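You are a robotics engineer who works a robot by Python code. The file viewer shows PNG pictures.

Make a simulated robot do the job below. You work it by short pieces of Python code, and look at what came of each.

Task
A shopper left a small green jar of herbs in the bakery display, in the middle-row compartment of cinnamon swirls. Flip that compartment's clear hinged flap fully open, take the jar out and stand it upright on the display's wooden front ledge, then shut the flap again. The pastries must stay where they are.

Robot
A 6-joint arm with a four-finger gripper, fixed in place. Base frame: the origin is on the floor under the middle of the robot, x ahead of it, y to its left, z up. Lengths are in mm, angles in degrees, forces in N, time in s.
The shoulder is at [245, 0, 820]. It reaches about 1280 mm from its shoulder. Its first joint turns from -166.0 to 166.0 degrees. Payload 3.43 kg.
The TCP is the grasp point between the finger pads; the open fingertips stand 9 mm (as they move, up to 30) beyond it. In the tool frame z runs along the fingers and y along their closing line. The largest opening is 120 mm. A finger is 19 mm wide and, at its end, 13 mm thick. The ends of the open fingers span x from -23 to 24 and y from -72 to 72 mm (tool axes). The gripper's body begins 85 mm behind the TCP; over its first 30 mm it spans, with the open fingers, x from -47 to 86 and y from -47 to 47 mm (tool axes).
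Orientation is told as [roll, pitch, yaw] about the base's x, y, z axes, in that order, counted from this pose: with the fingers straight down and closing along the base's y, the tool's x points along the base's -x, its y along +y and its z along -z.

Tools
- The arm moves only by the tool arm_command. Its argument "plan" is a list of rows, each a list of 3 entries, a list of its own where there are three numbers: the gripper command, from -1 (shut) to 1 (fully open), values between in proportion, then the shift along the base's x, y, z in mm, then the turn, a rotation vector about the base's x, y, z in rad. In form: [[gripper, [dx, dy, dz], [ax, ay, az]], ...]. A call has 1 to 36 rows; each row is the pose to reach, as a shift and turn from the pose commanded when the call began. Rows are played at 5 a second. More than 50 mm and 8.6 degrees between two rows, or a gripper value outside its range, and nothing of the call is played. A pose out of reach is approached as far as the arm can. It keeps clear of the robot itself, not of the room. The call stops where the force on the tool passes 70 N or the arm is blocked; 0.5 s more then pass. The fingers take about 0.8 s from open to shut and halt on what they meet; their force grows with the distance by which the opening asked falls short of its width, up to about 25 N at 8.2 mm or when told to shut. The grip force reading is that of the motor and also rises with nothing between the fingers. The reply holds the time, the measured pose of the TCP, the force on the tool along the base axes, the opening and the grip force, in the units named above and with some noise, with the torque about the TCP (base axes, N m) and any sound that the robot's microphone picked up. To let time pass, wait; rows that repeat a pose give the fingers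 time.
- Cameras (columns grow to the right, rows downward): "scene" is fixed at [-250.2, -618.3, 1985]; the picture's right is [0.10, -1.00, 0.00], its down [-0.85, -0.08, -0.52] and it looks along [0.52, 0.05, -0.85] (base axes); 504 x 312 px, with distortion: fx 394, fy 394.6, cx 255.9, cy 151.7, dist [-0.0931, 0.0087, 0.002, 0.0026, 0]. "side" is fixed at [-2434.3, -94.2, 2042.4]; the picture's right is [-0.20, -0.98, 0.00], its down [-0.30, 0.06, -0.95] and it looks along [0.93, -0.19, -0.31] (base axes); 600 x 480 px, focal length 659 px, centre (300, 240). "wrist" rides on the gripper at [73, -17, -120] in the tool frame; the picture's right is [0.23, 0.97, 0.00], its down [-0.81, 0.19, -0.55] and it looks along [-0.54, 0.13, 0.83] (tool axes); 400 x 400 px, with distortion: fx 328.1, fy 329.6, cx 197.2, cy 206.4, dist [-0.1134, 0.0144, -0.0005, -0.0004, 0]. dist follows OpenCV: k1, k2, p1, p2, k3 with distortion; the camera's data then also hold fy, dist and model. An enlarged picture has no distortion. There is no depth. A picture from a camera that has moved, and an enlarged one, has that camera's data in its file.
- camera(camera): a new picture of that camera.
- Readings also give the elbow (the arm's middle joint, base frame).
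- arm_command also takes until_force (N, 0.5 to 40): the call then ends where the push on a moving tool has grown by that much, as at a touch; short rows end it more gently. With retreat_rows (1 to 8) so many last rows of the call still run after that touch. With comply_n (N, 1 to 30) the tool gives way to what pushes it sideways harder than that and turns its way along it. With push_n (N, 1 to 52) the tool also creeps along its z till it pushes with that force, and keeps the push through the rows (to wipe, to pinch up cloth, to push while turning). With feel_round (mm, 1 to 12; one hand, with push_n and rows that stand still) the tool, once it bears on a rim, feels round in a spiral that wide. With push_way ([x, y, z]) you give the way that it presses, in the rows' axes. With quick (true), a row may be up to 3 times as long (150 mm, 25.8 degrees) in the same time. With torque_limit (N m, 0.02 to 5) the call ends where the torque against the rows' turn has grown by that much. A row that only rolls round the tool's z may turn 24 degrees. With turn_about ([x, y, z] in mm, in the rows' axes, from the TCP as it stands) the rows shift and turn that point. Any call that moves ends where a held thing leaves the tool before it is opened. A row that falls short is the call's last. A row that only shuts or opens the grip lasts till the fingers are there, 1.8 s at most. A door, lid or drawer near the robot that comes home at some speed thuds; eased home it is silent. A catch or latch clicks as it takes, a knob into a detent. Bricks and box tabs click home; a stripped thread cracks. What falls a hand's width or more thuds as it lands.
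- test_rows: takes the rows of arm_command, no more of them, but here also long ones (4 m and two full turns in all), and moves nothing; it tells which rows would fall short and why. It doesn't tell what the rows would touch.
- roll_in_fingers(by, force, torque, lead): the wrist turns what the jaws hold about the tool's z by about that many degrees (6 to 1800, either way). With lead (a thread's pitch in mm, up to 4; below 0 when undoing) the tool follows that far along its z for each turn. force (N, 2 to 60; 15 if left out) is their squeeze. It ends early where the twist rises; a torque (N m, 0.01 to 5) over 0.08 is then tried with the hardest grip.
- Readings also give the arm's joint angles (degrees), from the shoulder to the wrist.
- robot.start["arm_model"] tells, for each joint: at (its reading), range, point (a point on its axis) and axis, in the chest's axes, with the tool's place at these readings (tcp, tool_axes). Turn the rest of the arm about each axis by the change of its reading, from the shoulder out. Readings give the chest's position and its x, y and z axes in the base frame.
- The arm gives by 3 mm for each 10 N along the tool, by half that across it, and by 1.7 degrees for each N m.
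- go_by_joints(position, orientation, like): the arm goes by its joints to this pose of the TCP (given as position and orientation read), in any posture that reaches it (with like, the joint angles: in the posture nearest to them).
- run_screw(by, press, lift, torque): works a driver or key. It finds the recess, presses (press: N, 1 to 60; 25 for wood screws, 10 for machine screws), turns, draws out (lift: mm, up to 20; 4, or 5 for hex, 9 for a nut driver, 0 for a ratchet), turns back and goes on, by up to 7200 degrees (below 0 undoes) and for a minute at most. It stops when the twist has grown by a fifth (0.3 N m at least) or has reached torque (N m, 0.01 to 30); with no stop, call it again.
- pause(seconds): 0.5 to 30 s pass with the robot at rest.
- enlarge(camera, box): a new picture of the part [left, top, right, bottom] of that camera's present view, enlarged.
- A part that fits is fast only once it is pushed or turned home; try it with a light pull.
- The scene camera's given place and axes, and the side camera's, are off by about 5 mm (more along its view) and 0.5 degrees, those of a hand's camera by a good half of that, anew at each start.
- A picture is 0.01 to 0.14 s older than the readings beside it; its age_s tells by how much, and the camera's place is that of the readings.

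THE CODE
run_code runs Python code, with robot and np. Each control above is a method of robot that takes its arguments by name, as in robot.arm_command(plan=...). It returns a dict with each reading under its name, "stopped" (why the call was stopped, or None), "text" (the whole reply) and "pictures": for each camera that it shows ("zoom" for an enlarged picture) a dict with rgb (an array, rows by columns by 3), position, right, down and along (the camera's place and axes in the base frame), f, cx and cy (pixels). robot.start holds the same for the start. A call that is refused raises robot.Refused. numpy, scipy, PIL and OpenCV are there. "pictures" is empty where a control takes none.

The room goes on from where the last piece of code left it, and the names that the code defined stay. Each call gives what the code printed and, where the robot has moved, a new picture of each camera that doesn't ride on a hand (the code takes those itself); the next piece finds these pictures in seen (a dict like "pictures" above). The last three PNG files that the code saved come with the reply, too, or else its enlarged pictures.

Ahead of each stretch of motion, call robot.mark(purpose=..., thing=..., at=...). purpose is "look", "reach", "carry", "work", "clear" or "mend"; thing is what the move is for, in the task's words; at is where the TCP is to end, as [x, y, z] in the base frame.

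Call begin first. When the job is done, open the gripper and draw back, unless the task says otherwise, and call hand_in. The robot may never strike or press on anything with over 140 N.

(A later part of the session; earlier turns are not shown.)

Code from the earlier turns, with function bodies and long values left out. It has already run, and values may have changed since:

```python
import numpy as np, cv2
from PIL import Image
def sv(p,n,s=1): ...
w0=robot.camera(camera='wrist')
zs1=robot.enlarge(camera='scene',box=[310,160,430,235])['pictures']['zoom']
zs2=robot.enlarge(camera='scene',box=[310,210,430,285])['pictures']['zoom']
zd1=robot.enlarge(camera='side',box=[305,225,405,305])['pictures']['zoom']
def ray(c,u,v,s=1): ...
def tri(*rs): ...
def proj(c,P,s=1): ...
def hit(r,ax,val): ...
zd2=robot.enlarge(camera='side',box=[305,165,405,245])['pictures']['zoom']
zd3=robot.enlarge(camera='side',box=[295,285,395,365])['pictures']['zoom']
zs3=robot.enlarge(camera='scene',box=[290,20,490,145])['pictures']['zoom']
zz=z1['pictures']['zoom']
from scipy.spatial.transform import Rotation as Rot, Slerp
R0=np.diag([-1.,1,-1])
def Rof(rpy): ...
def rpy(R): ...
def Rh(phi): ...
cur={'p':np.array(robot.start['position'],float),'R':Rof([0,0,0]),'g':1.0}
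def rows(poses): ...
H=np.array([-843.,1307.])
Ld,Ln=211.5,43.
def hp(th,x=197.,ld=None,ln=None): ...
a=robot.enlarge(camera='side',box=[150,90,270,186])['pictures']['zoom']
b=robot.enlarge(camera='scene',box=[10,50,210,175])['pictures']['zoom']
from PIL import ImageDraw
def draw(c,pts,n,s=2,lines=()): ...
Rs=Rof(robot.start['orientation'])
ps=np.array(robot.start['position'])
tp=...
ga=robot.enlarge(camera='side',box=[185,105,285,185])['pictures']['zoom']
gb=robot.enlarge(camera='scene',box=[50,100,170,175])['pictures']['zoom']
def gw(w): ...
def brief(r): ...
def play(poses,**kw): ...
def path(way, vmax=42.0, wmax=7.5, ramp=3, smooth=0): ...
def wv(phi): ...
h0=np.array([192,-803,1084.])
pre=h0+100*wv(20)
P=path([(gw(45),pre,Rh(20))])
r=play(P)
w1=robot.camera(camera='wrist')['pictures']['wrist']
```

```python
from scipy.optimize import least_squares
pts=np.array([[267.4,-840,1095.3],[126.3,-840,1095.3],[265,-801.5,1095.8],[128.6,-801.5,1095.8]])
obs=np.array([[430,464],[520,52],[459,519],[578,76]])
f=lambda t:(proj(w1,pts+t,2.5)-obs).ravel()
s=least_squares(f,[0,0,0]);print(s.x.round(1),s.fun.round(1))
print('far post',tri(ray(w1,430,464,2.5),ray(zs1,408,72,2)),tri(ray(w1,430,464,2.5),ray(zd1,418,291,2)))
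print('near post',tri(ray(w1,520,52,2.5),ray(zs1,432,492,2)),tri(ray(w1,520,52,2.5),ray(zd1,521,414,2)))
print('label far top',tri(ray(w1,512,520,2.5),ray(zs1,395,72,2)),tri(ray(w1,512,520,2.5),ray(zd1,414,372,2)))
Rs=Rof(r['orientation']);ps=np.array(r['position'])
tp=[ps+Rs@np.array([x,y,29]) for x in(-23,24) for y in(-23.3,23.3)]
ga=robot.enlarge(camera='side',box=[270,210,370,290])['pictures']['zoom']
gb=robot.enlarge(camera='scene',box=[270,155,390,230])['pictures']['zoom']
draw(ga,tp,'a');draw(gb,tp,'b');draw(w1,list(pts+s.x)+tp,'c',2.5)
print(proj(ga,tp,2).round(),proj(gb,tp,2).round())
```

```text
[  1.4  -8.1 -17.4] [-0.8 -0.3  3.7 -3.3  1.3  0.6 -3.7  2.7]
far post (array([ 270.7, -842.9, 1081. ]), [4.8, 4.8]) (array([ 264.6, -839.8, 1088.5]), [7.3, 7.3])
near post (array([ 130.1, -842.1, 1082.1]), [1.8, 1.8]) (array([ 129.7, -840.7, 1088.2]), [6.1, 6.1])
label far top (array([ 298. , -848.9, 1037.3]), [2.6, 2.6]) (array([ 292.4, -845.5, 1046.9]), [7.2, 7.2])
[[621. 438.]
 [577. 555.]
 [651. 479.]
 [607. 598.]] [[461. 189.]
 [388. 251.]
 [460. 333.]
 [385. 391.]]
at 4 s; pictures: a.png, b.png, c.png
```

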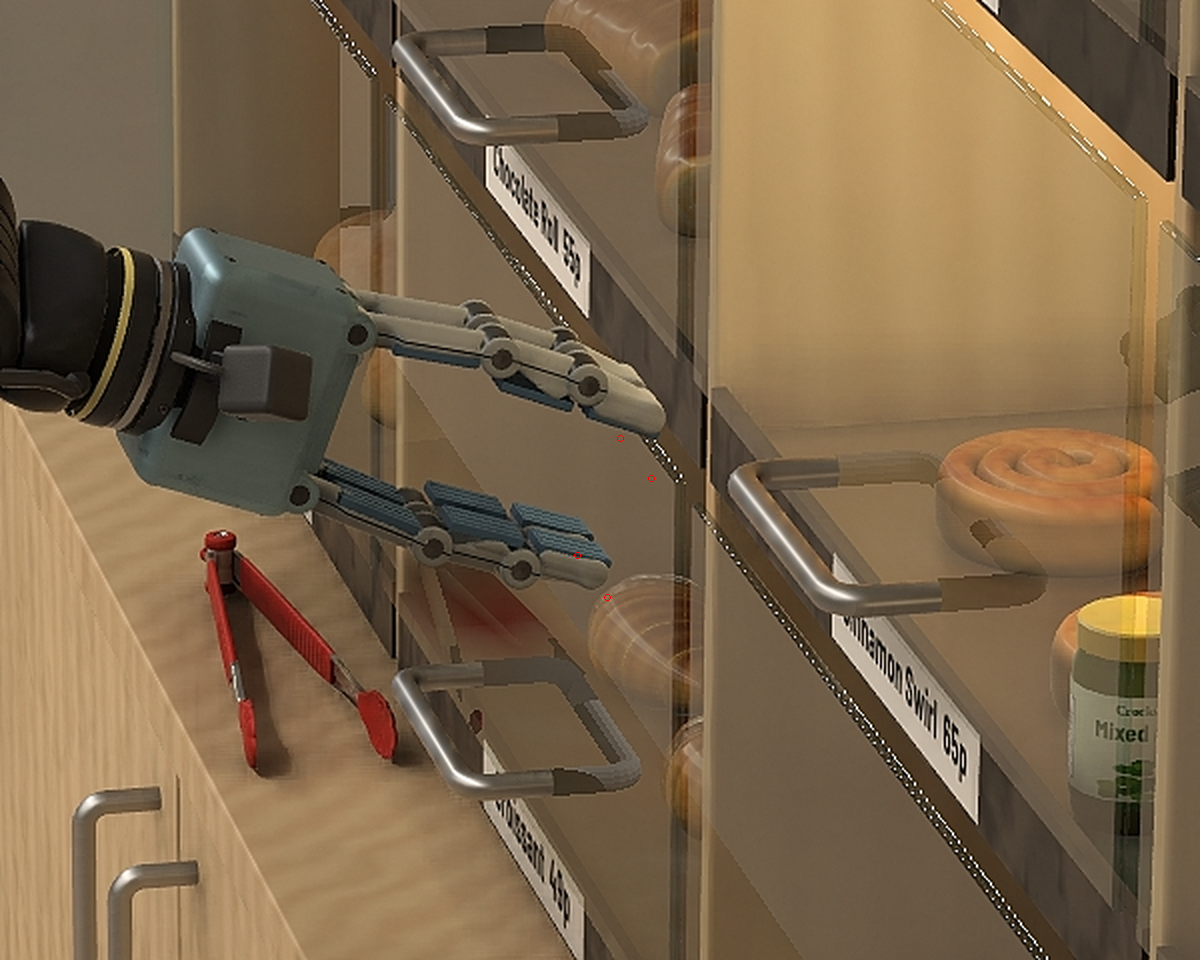

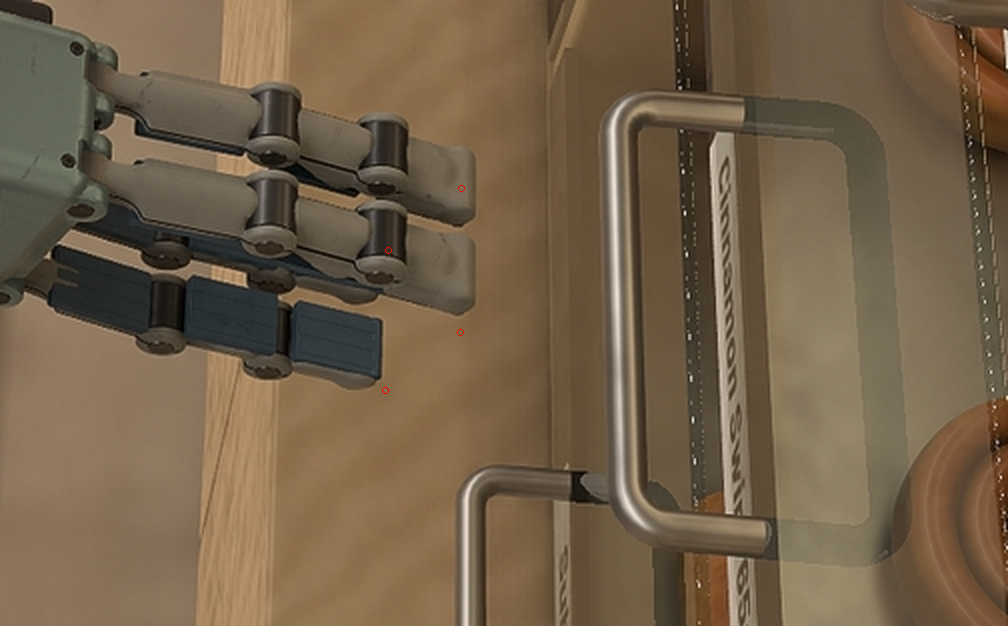

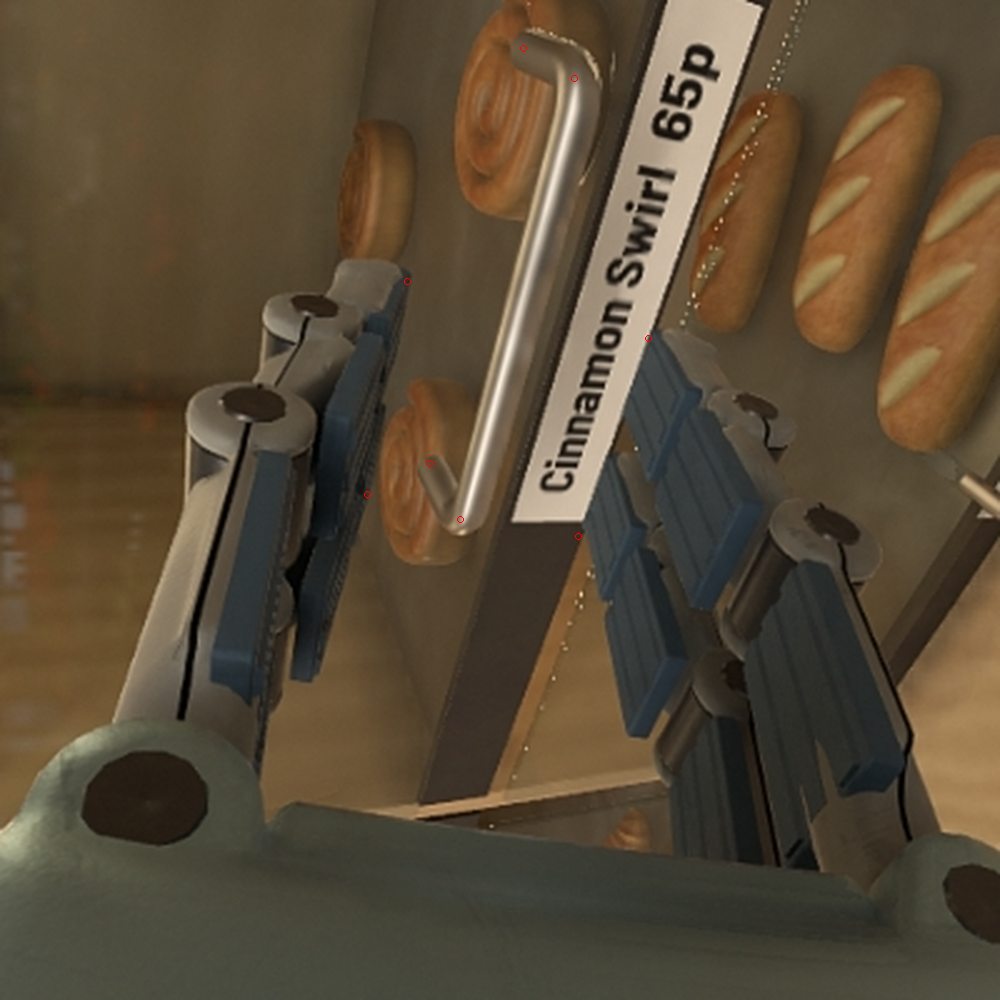

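```python
t1=tri(ray(ga,610,562,2),ray(gb,382,377,2));t2=tri(ray(ga,657,437,2),ray(gb,461,315,2))
print(t1,tp[3]-t1[0],t2,tp[2]-t2[0])
def corr_from(c,uvs,Ps,s=2):
    a=sum(ray(c,u,v,s)[1] for u,v in uvs);b=sum((P-c['position'])/np.linalg.norm(P-c['position']) for P in Ps)
    a/=np.linalg.norm(a);b/=np.linalg.norm(b);return Rot.from_rotvec(np.cross(a,b)).as_matrix()
Cside=corr_from(ga,[(610,562),(657,437)],[tp[3],tp[2]]);Cscene=corr_from(gb,[(382,377),(461,315)],[tp[3],tp[2]])
def fx(c):
    C=Cside if c['position'][0]<-2000 else Cscene
    d=dict(c)
    for k in('right','down','along'): d[k]=C@c[k]
    return d
S1,S2,S3,D1,D2,D3=map(fx,(zs1,zs2,zs3,zd1,zd2,zd3))
print('far post',tri(ray(w1,430,464,2.5),ray(S1,408,72,2),ray(D1,418,291,2)))
print('near post',tri(ray(w1,520,52,2.5),ray(S1,432,492,2),ray(D1,521,414,2)))
print('bar',hit(ray(S1,287,270,2),2,1080),hit(ray(D1,366,360,2),0,200),hit(ray(w1,512,335,2.5),1,-799))
print('lid',tri(ray(S2,626,324,2),ray(D1,709,434,2)))
for n,c,u,v in [('flap top far',D2,285,318),('flap top near',D2,722,738),('flap bottom near',D1,697,727)]:
    print(n,hit(ray(c,u,v,2),1,-841),hit(ray(c,u,v,2),1,-843))
for c,u,v in [(S1,620,0),(S1,672,620),(S1,637,0),(S1,693,620)]: print('hinge',hit(ray(c,u,v,2),2,1293))
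print('ledge',hit(ray(D3,813,937,2),1,-848),hit(ray(D3,401,262,2),1,-848),hit(ray(D3,480,958,2),2,705),hit(ray(fx(zz),116,300),2,705))
```

```text
(array([ 162.8, -727.2, 1103.3]), [1.6, 1.6]) [  2.83245219  -1.40905498 -14.7459216 ] (array([ 162.5, -743.8, 1149.4]), [1.7, 1.7]) [  3.07735161  -0.59414589 -17.00087777]
far post (array([ 267.7, -841.6, 1080.3]), [2.5, 2.4, 1.5])
near post (array([ 128.1, -842.1, 1080.6]), [0.7, 1.2, 1.4])
bar [ 196.8 -802.1 1080. ] [ 200.  -802.5 1078.4] [ 196.  -799.  1082.3]
lid (array([  52.5, -889.5, 1096.3]), [2.4, 2.4])
flap top far [ 485.  -841.  1292.9] [ 492.8 -843.  1290.8]
flap top near [ -91.7 -841.  1293.9] [ -85.4 -843.  1291.9]
flap bottom near [ -89.1 -841.  1046.1] [ -82.8 -843.  1043.4]
hinge [ 173.6 -842.6 1293. ]
hinge [  13.6 -842.1 1293. ]
hinge [ 174.  -846.8 1293. ]
hinge [  14.  -846.8 1293. ]
ledge [ -96.1 -848.   701.5] [ 487.6 -848.   701.9] [ -92.9 -729.8  705. ] [ -22.3 -733.2  705. ]
at 4 s; pictures: none, as the robot has not moved
```

```python
cur['p']=np.array(r['position'],float)
H=np.array([-844.5,1291.]);Ld,Ln=211.,42.;XH=197.
def tcp(th,phi,off=10.): return hp(th,XH)+off*wv(phi)
g0=tcp(0,20);print(g0)
robot.mark(purpose='reach',thing="handle of the cinnamon swirl compartment's flap",at=[float(a) for a in g0])
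P=path([(gw(34),g0,Rh(20))],vmax=25,ramp=2)
P+=[(-1,g0,Rh(20))]
r=play(P)
w2=robot.camera(camera='wrist')['pictures']['wrist'];sv(w2,'a',2)
sv(robot.enlarge(camera='side',box=[270,210,370,290])['pictures']['zoom'],'b',2)
```

```text
[ 197.         -793.10307379 1083.42020143]
{'time': 6.3, 'stopped': None, 'position': [195.8, -792.7, 1083.6], 'orientation': [-70.5, 0.0, -0.2], 'ft_force': [-0.2, -1.1, 7.1], 'wrist_torque': [-0.08, 0.05, -0.03], 'width': 11.2, 'gripper_force': 24.7, 'joint angles': [96.4, 5.8, 0.0, 109.6, 17.5, 20.5, -107.9]}
  >> ["joints allow a turn about the tool's z of: [280.0, -70.0]"]
at 6 s; pictures: scene, side, a.png, b.png
```

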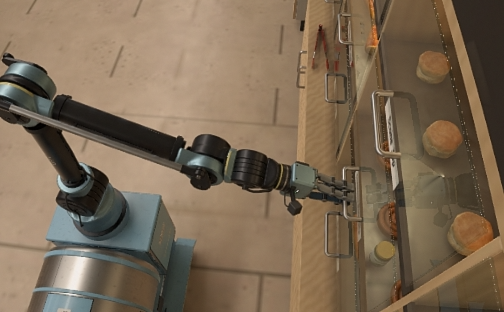

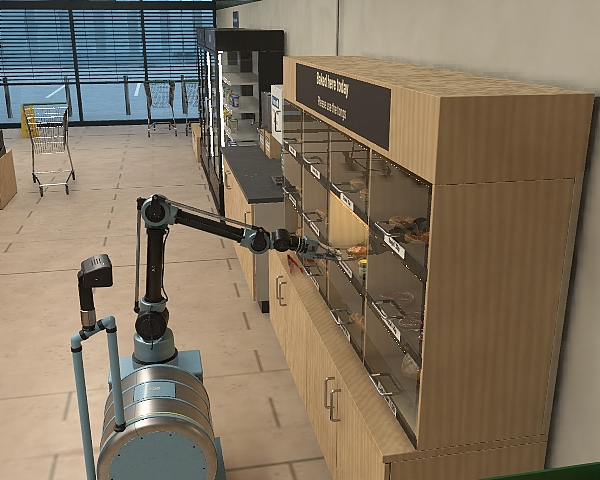

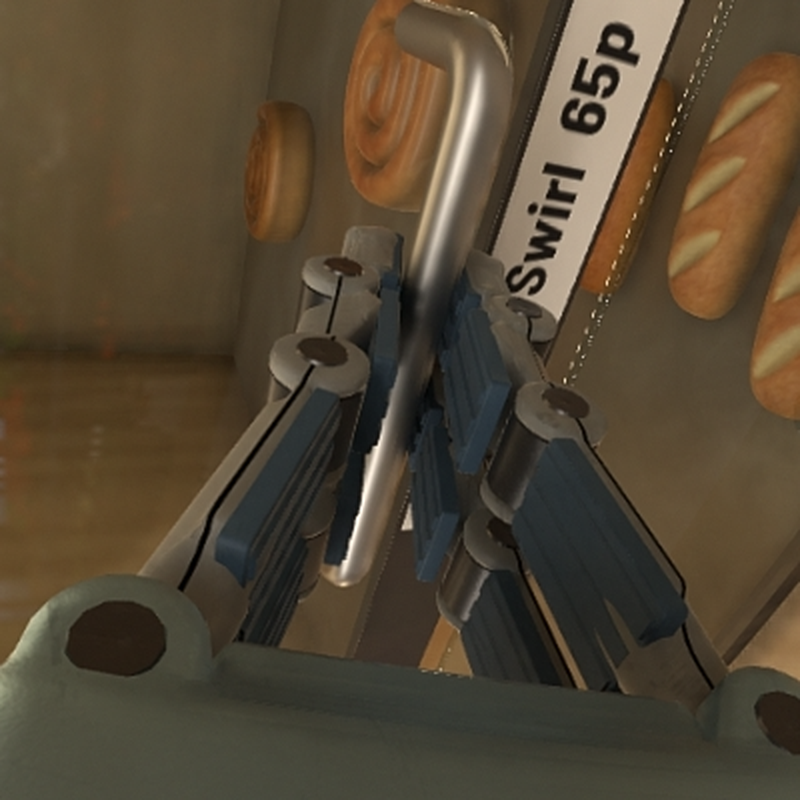

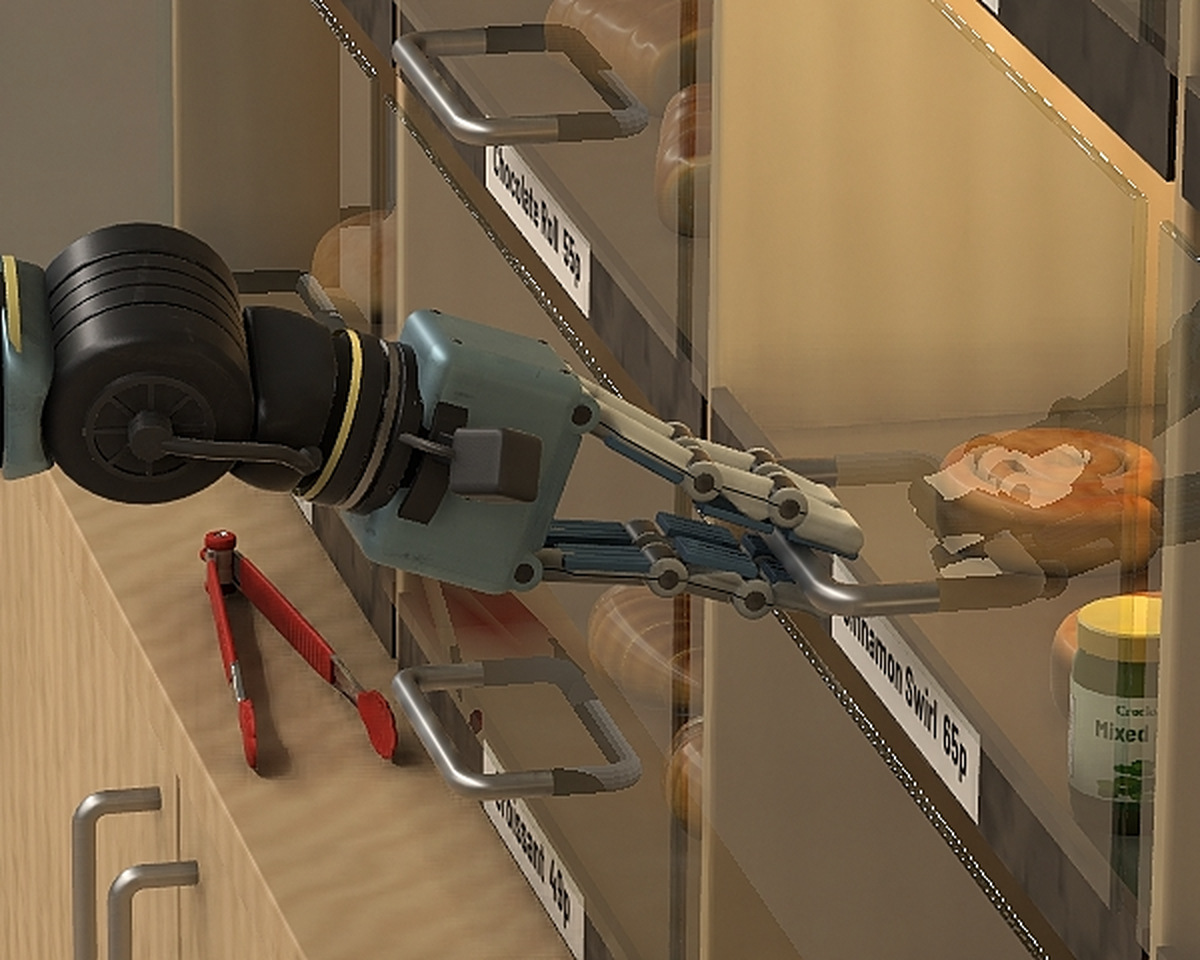

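```python
H=np.array([-844.5,1292.3])
def phi_of(th): return float(np.interp(th,[0,90,110,135],[20,56,56,42]))
def ease(a,b,step,ramp=2):
    n=1
    while True:
        v=np.array([min(1,(i+1)/(ramp+1),(n-i)/(ramp+1)) for i in range(n)])
        if v.sum()*step>=abs(b-a): break
        n+=1
    return a+(b-a)*np.cumsum(v)/v.sum()
def arc(a,b,step=6,ramp=2,g=-1): return [(g,tcp(t,phi_of(t)),Rh(phi_of(t))) for t in ease(a,b,step,ramp)]
robot.mark(purpose='work',thing="clear hinged flap of the cinnamon swirl compartment (flip open)",at=[float(a) for a in tcp(90,56)])
r=play(arc(0,42))
w3=robot.camera(camera='wrist')['pictures']['wrist'];sv(w3,'a',2)
e3=robot.enlarge(camera='side',box=[255,180,380,280])['pictures']['zoom'];sv(e3,'b',2)
```

```text
{'time': 8.8, 'stopped': None, 'position': [196.5, -659.7, 1167.6], 'orientation': [-52.6, 0.0, -0.1], 'ft_force': [2.4, 13.1, -17.4], 'wrist_torque': [0.34, -0.02, -0.1], 'width': 11.2, 'gripper_force': 25.1, 'joint angles': [98.1, -8.2, 0.0, 89.3, 11.0, 38.2, -103.0]}
  >> ["joints allow a turn about the tool's z of: [270.0, -70.0]"]
at 9 s; pictures: scene, side, a.png, b.png
```

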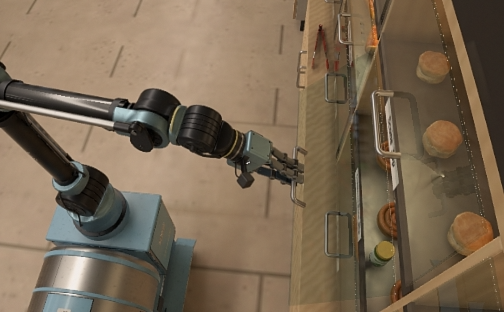

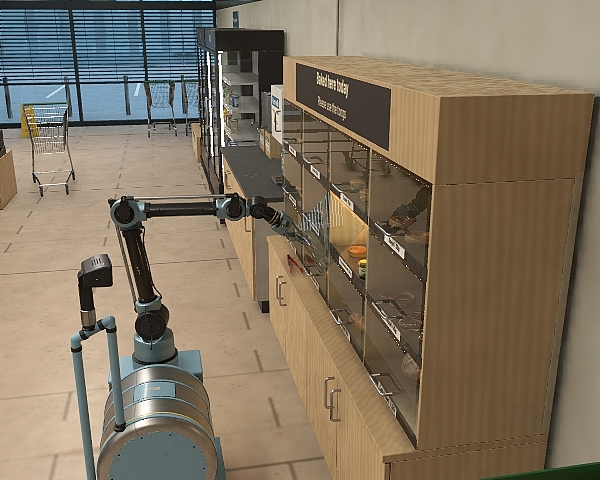

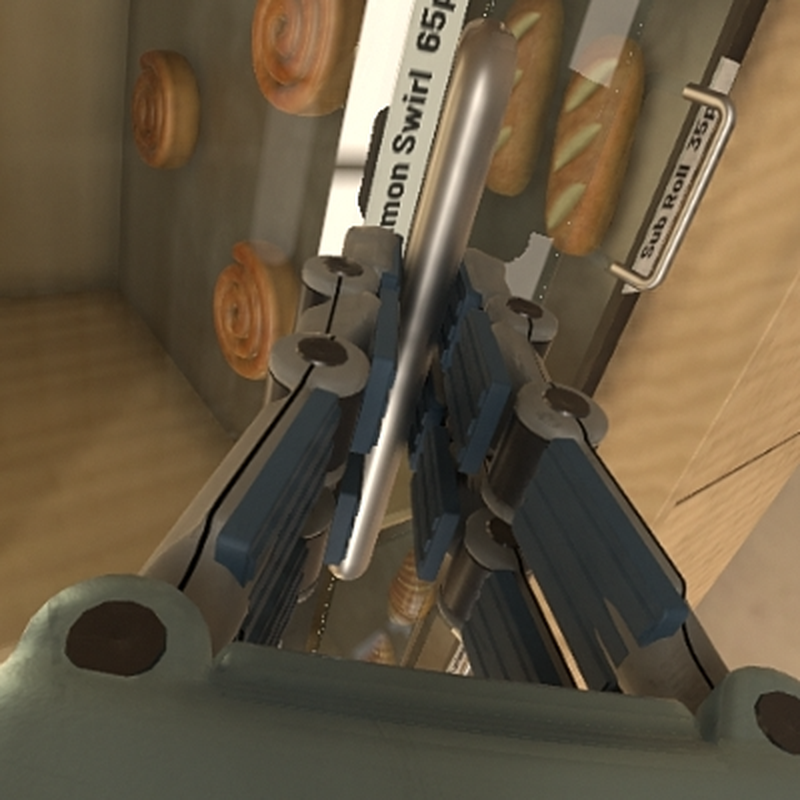

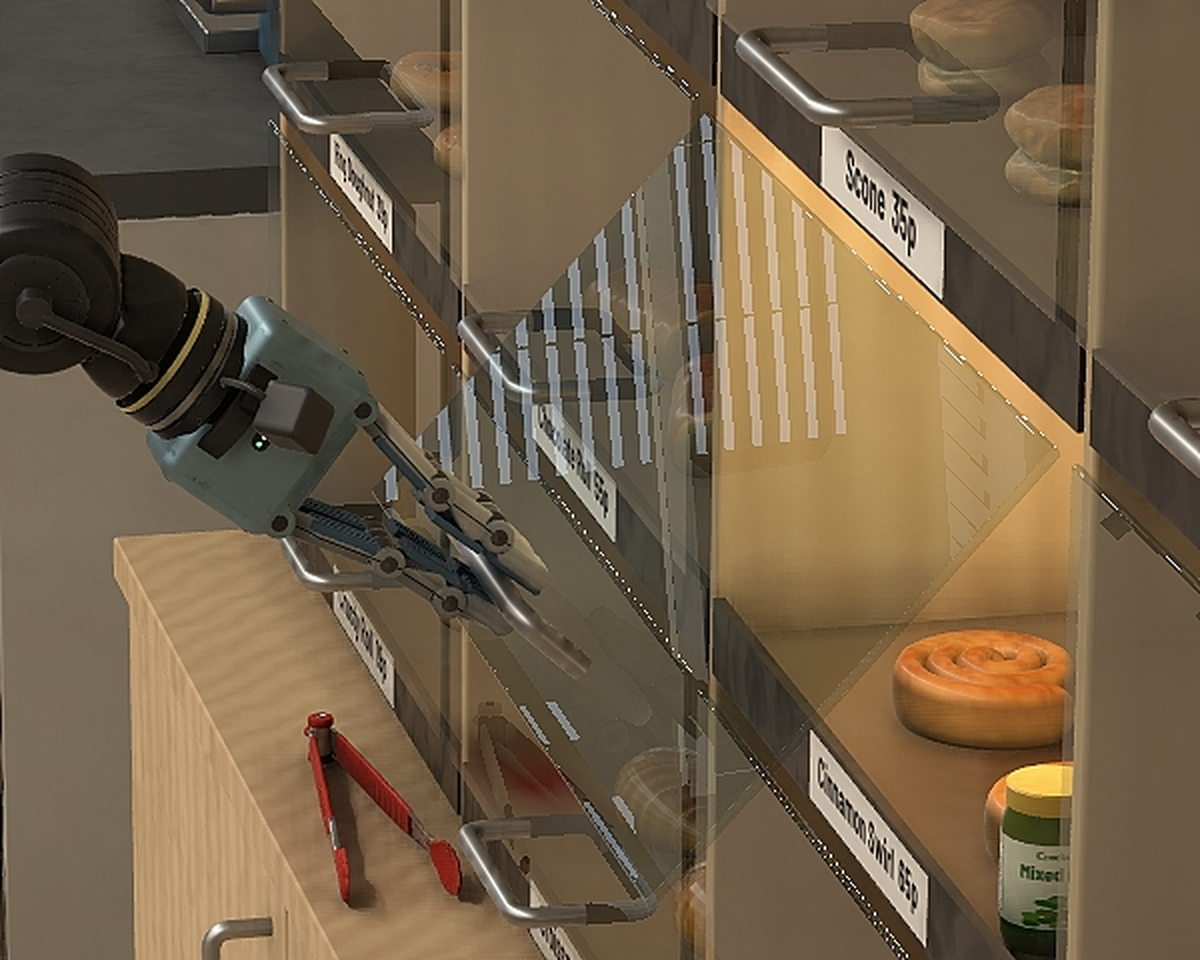

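```python
log=[]
def state(r,off=10.):
    R=Rof(r['orientation']);b=np.array(r['position'])+off*R[:,2];v=b[1:]-H;rad=np.linalg.norm(v);u=v/rad;t=np.array([-u[1],u[0]])
    th=np.degrees(np.arctan2(v[0],-v[1])-np.arctan2(Ln,Ld));F=np.array(r['ft_force'][1:])
    log.append((b[1],b[2],F@u,F@t))
    print('bar',b.round(1),'th %.1f rad %.1f (model %.1f) Frad %.1f Ftan %.1f'%(th,rad,np.hypot(Ld,Ln),F@u,F@t));return th
H=np.array([-840.5,1295.8]);Ld,Ln=215.5,38.4
th=state(r)
r=play(arc(th,70));th=state(r)
e3=robot.enlarge(camera='side',box=[245,150,380,258])['pictures']['zoom'];sv(e3,'b',2)
```

```text
bar [ 196.5 -667.6 1161.5] th 42.1 rad 218.9 (model 218.9) Frad 21.0 Ftan -5.7
{'time': 10.7, 'stopped': None, 'position': [196.3, -617.9, 1266.8], 'orientation': [-41.9, 0.0, -0.3], 'ft_force': [-2.6, -4.8, -5.9], 'wrist_torque': [0.16, -0.01, -0.02], 'width': 11.4, 'gripper_force': 24.9, 'joint angles': [98.3, -7.0, 0.0, 72.1, 7.9, 48.7, -100.8]}
  >> ["joints allow a turn about the tool's z of: [270.0, -70.0]"]
bar [ 196.3 -624.6 1259.4] th 70.3 rad 219.0 (model 218.9) Frad -3.8 Ftan -6.6
at 11 s; pictures: scene, side, b.png
```

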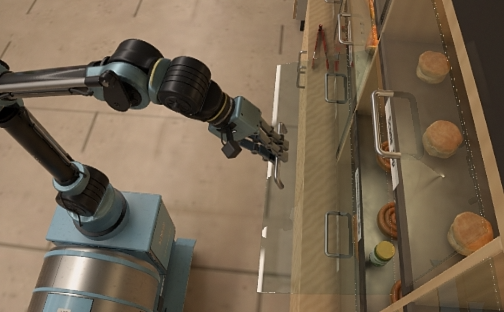

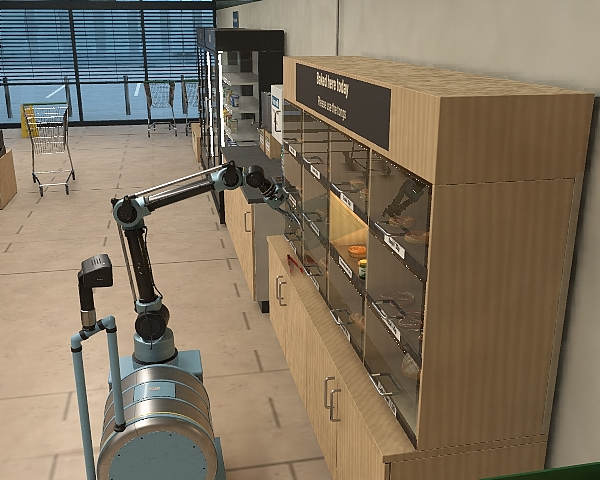

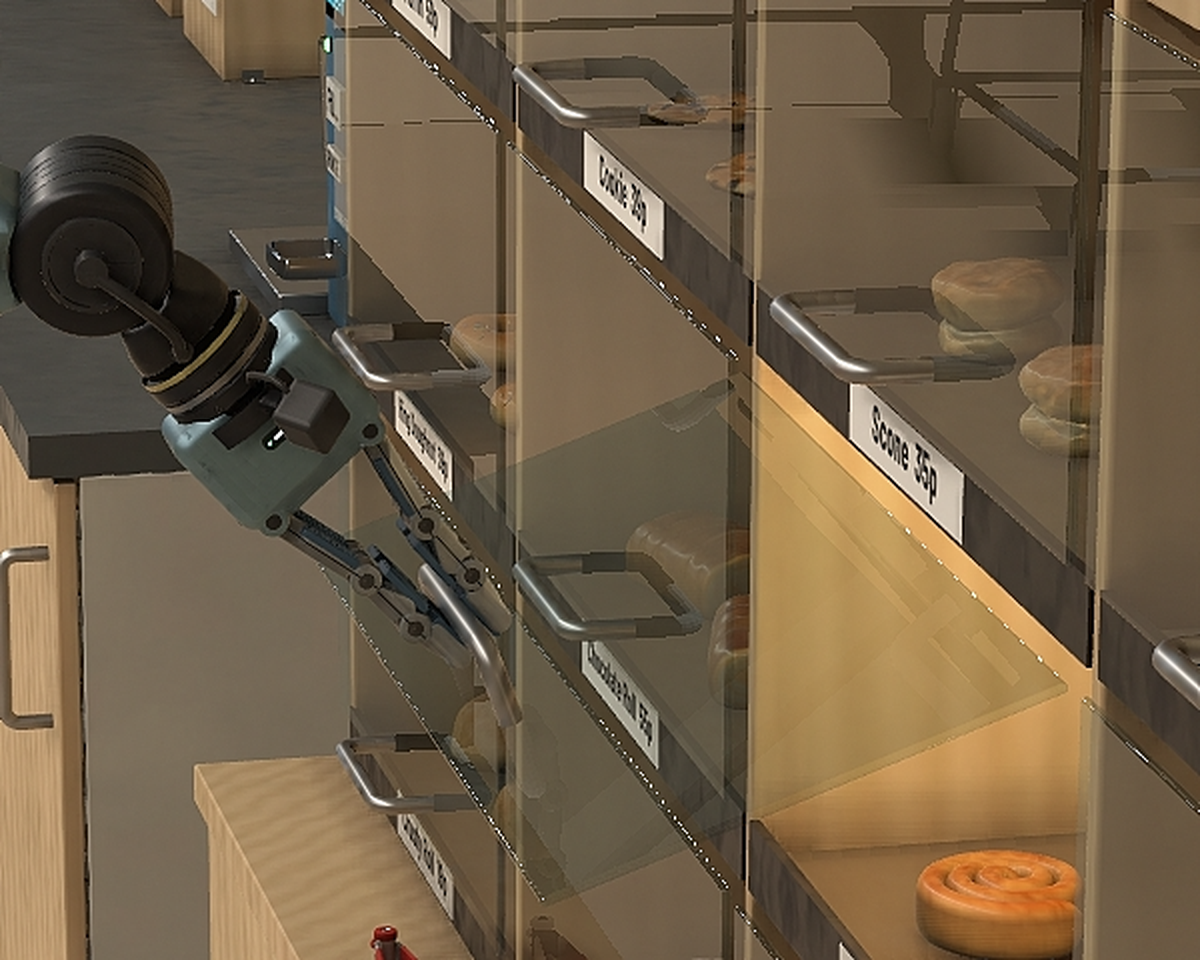

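```python
H=np.array([-841.3,1295.3]);Ld,Ln=215.0,39.2
robot.mark(purpose='work',thing="clear hinged flap of the cinnamon swirl compartment (flip fully open)",at=[float(a) for a in tcp(104,56)])
r=play(arc(70,104,step=2.5,ramp=0),until_force=10);th=state(r)
e3=robot.enlarge(camera='side',box=[245,120,380,228])['pictures']['zoom'];sv(e3,'b',2)
w3=robot.camera(camera='wrist')['pictures']['wrist'];sv(w3,'a',2)
```

```text
{'time': 16.1, 'stopped': "stopped in row 14: the force on the tool changed by as much as was asked; the commanded pose now lies on the row's line, as far along as the tool got", 'position': [196.0, -628.2, 1376.9], 'orientation': [-33.4, 0.0, -0.4], 'ft_force': [0.1, 5.1, -14.4], 'wrist_torque': [0.22, -0.01, -0.11], 'width': 11.4, 'gripper_force': 25.4, 'joint angles': [97.9, 5.4, 0.0, 52.7, 5.6, 56.9, -98.9]}
  >> ["joints allow a turn about the tool's z of: [270.0, -70.0]", "stopped in row 14: the force on the tool changed by as much as was asked; the commanded pose now lies on the row's line, as far along as the tool got"]
bar [ 196.  -633.7 1368.6] th 99.1 rad 220.1 (model 218.5) Frad 0.0 Ftan -15.3
at 16 s; pictures: scene, side, b.png, a.png
```

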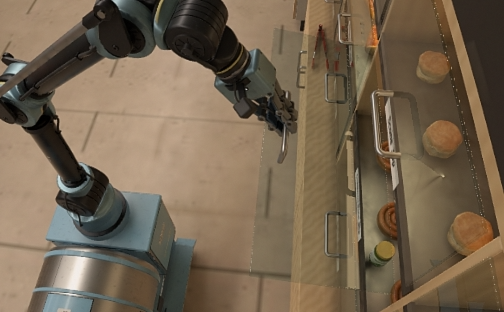

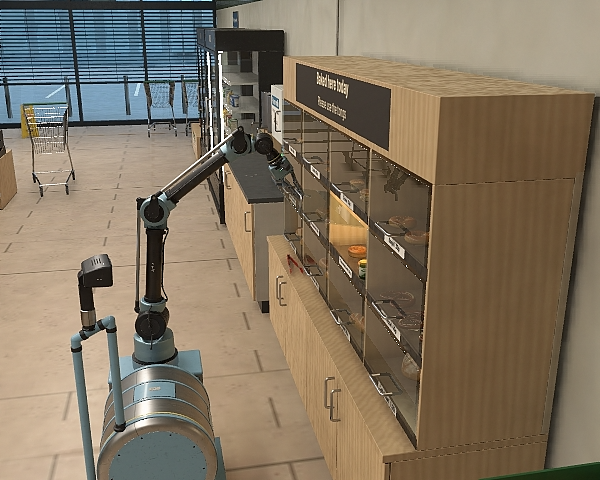

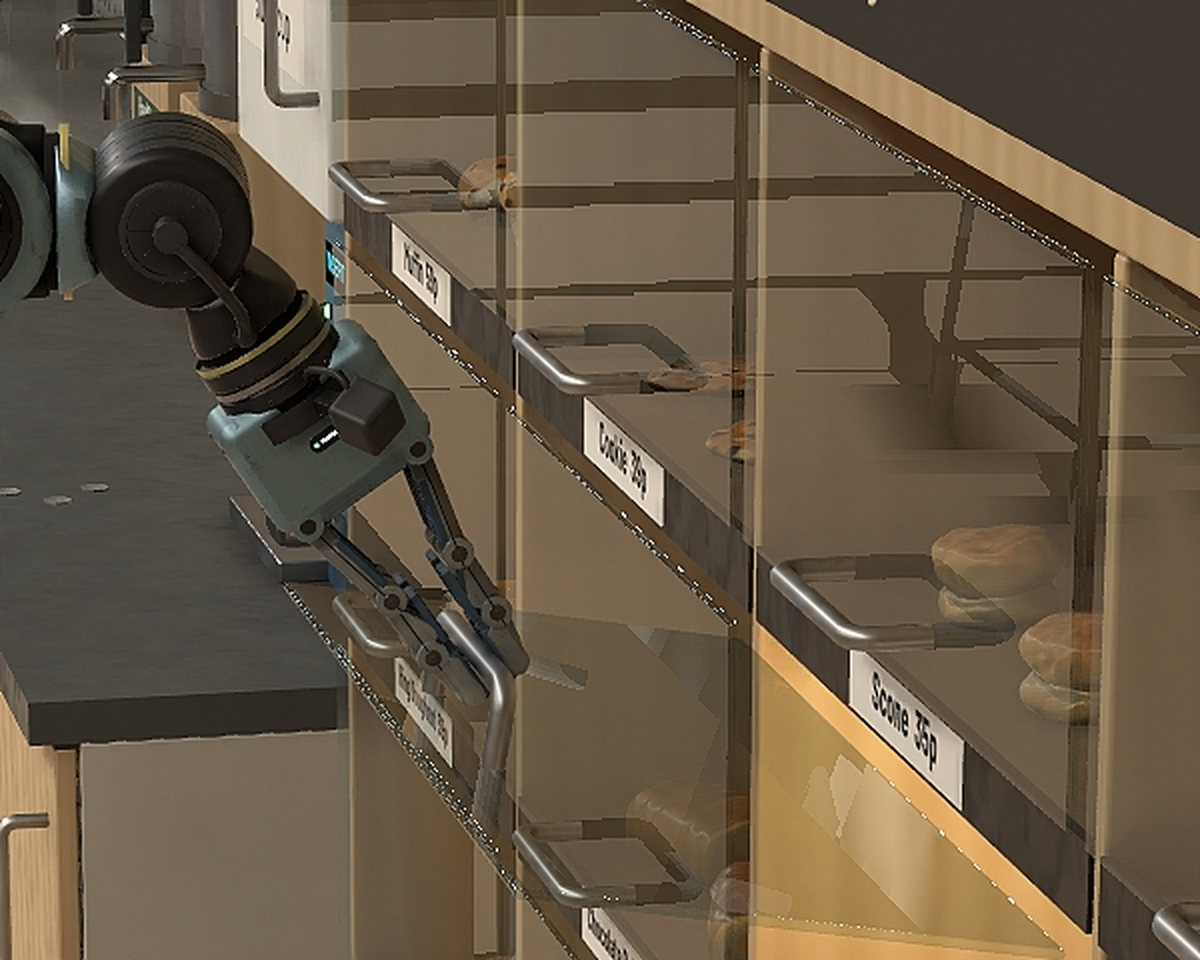

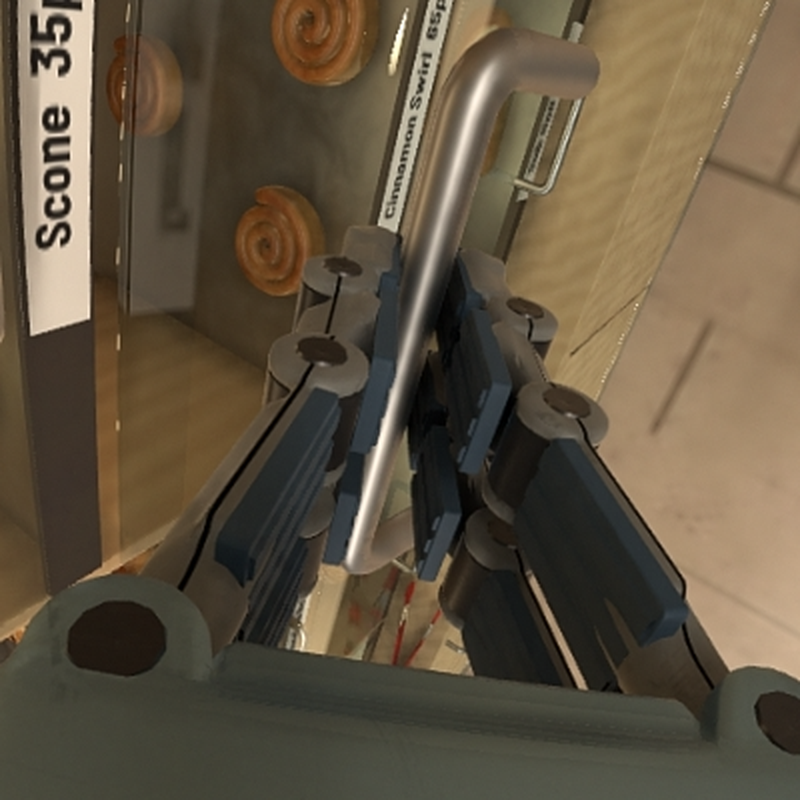

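```python
E=fx(e3)
a=hit(ray(E,285,585,2),0,485);b=hit(ray(E,733,622,2),0,485);print(a,b,90+np.degrees(np.arctan2(a[2]-b[2],a[1]-b[1])))
e4=robot.enlarge(camera='side',box=[270,170,370,250])['pictures']['zoom'];sv(e4,'a',2)
e5=robot.enlarge(camera='scene',box=[230,190,420,308])['pictures']['zoom'];sv(e5,'b',2)
e6=robot.enlarge(camera='scene',box=[240,10,430,128])['pictures']['zoom'];sv(e6,'c',2)
print(r['text'])
```

```text
[ 485.  -595.4 1332.4] [ 485.  -834.7 1300.6] 97.56954872531344
time: 16.1
position: [196.0, -628.2, 1376.9]
orientation: [-33.4, 0.0, -0.4]
ft_force: [0.1, 5.1, -14.4]
wrist_torque: [0.22, -0.01, -0.11]
width: 11.4
gripper_force: 25.4
joint angles: [97.9, 5.4, 0.0, 52.7, 5.6, 56.9, -98.9]
elbow: [239.3, -46.3, 1314.5]
joints allow a turn about the tool's z of: [270.0, -70.0]
chest position: [256.5, 0.4, 815.8]
chest axes: [[0.9999, -0.0001, -0.0133], [0.0001, 1.0, 0.0001], [0.0133, -0.0001, 0.9999]]
stopped in row 14: the force on the tool changed by as much as was asked; the commanded pose now lies on the row's line, as far along as the tool got
at 16 s; pictures: a.png, b.png, c.png
```

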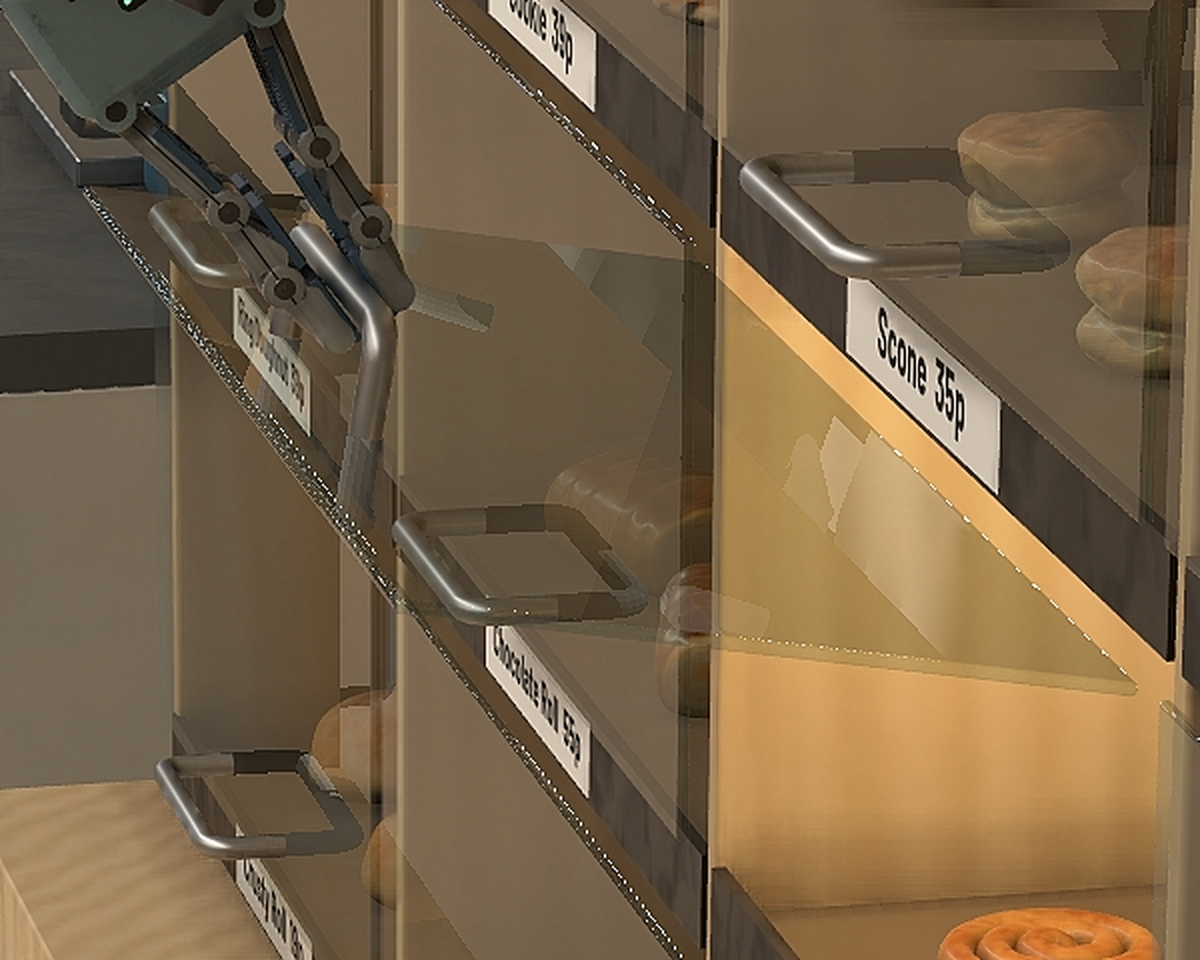

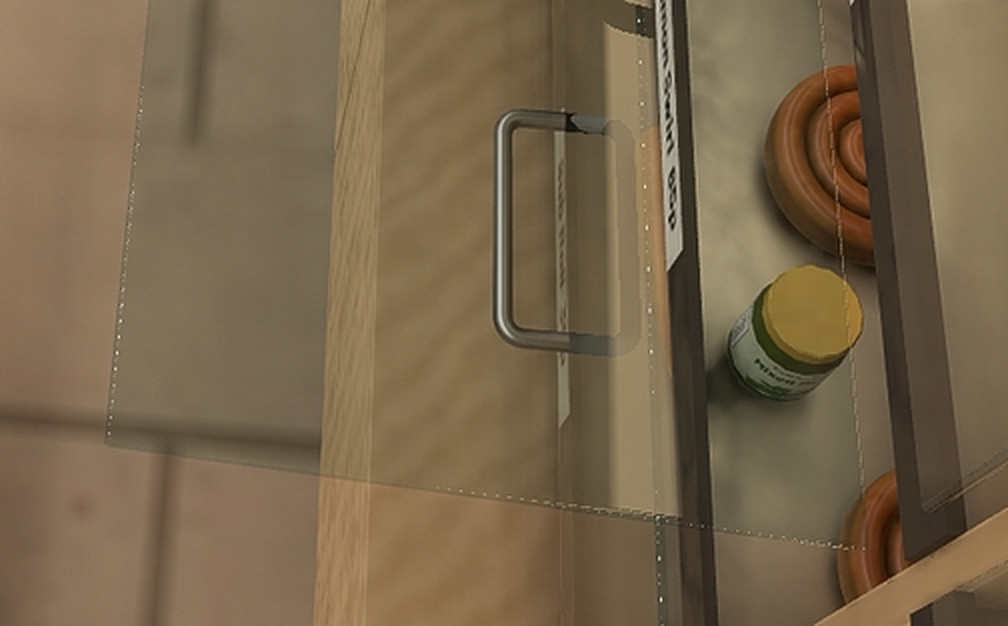

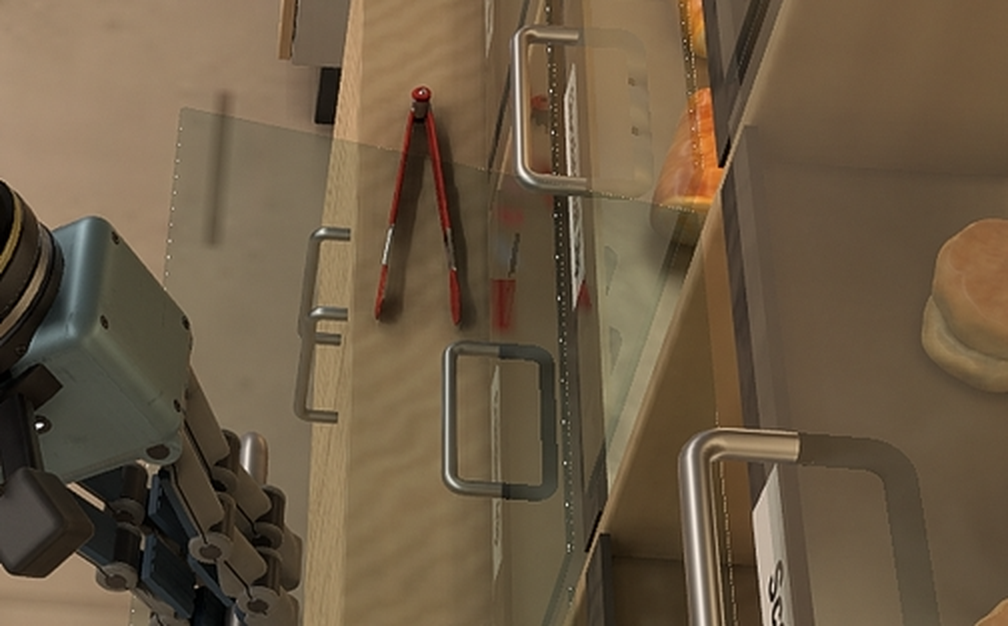

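```python
def rel_arc(a,b,n,g=-1):
    return [(g,cur['p']+hp(t)-hp(a),cur['R']) for t in np.linspace(a,b,n+1)[1:]]
r=play(rel_arc(99.1,102.1,5),until_force=6);th=state(r)
e7=robot.enlarge(camera='side',box=[270,170,370,250])['pictures']['zoom'];sv(e7,'a',2)
```

```text
{'time': 17.1, 'stopped': "stopped in row 2: the force on the tool changed by as much as was asked; the commanded pose now lies on the row's line, as far along as the tool got", 'position': [196.0, -628.1, 1376.9], 'orientation': [-33.7, 0.0, -0.5], 'ft_force': [0.5, 1.7, -11.7], 'wrist_torque': [0.12, -0.04, 0.02], 'width': 11.4, 'gripper_force': 25.1, 'joint angles': [97.9, 5.2, 0.0, 52.8, 5.7, 56.7, -99.0]}
  >> ["joints allow a turn about the tool's z of: [270.0, -70.0]", "stopped in row 2: the force on the tool changed by as much as was asked; the commanded pose now lies on the row's line, as far along as the tool got"]
bar [ 196.  -633.6 1368.6] th 99.1 rad 220.2 (model 218.5) Frad -2.3 Ftan -11.6
at 17 s; pictures: scene, side, a.png
```

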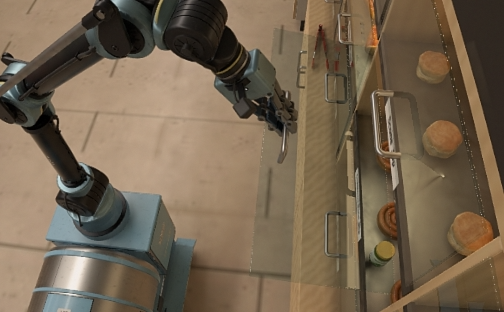

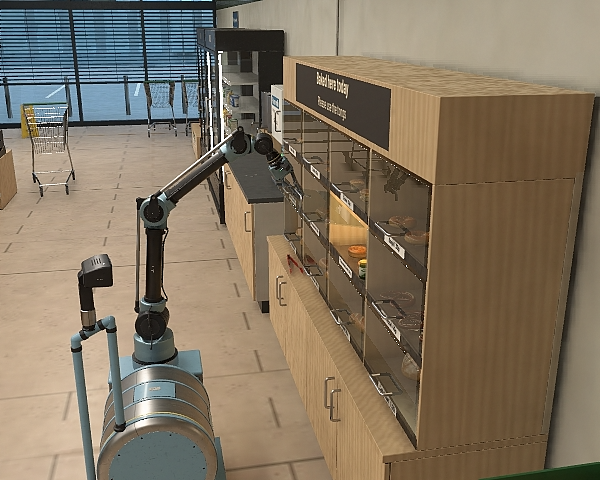

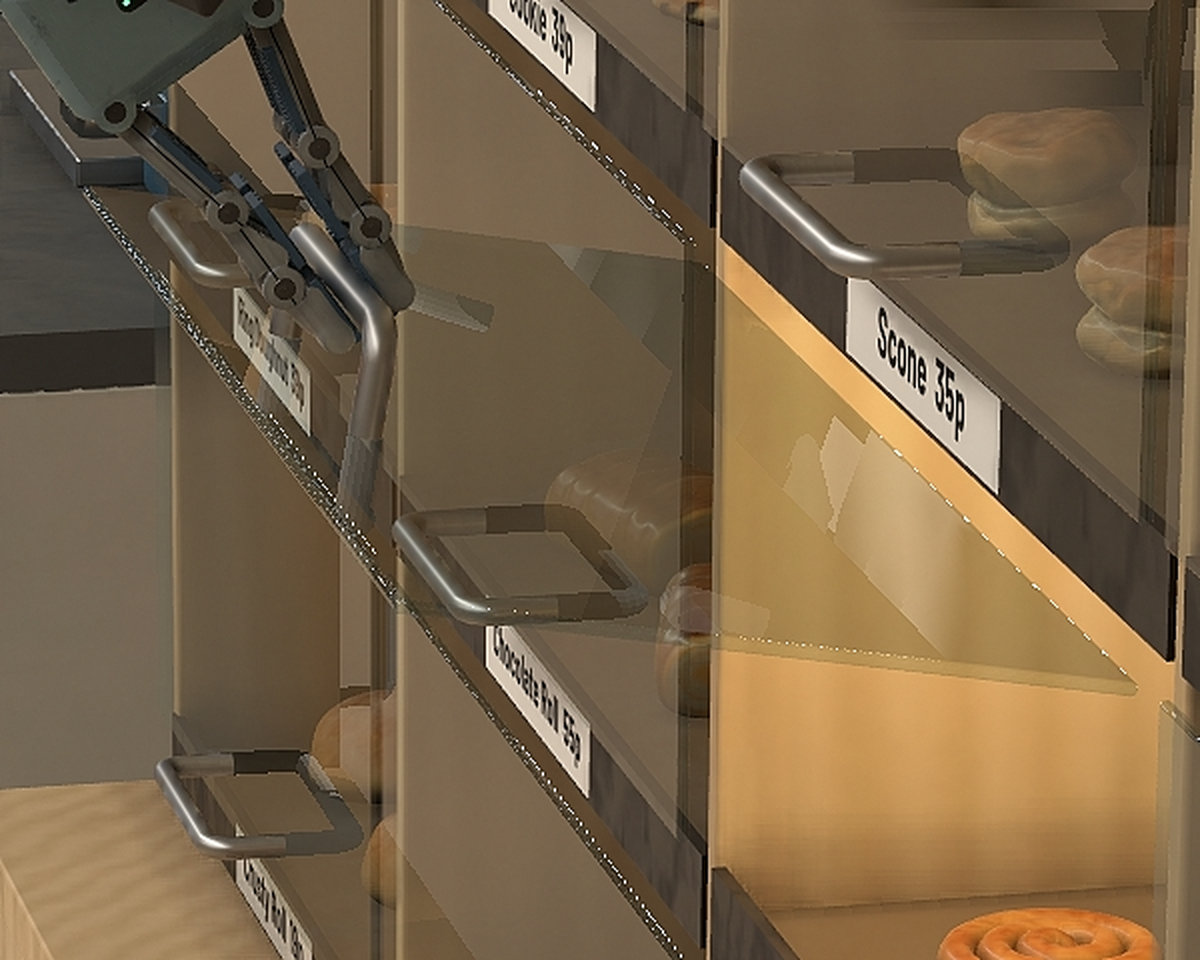

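```python
P=rel_arc(99.1,98.15,1);P=P+P[-1:]
r=play(P);th=state(r)
e8=robot.enlarge(camera='side',box=[270,170,370,250])['pictures']['zoom'];sv(e8,'a',2)
```

```text
{'time': 17.6, 'stopped': None, 'position': [197.1, -628.8, 1376.6], 'orientation': [-34.4, -0.1, -0.5], 'ft_force': [1.5, -2.2, 0.1], 'wrist_torque': [-0.02, 0.14, -0.49], 'width': 11.4, 'gripper_force': 24.8, 'joint angles': [98.0, 4.6, 0.0, 53.4, 5.9, 56.1, -99.2]}
  >> ["joints allow a turn about the tool's z of: [270.0, -70.0]"]
bar [ 197.1 -634.4 1368.3] th 99.1 rad 219.4 (model 218.5) Frad -2.0 Ftan 0.8
at 18 s; pictures: scene, side, a.png
```

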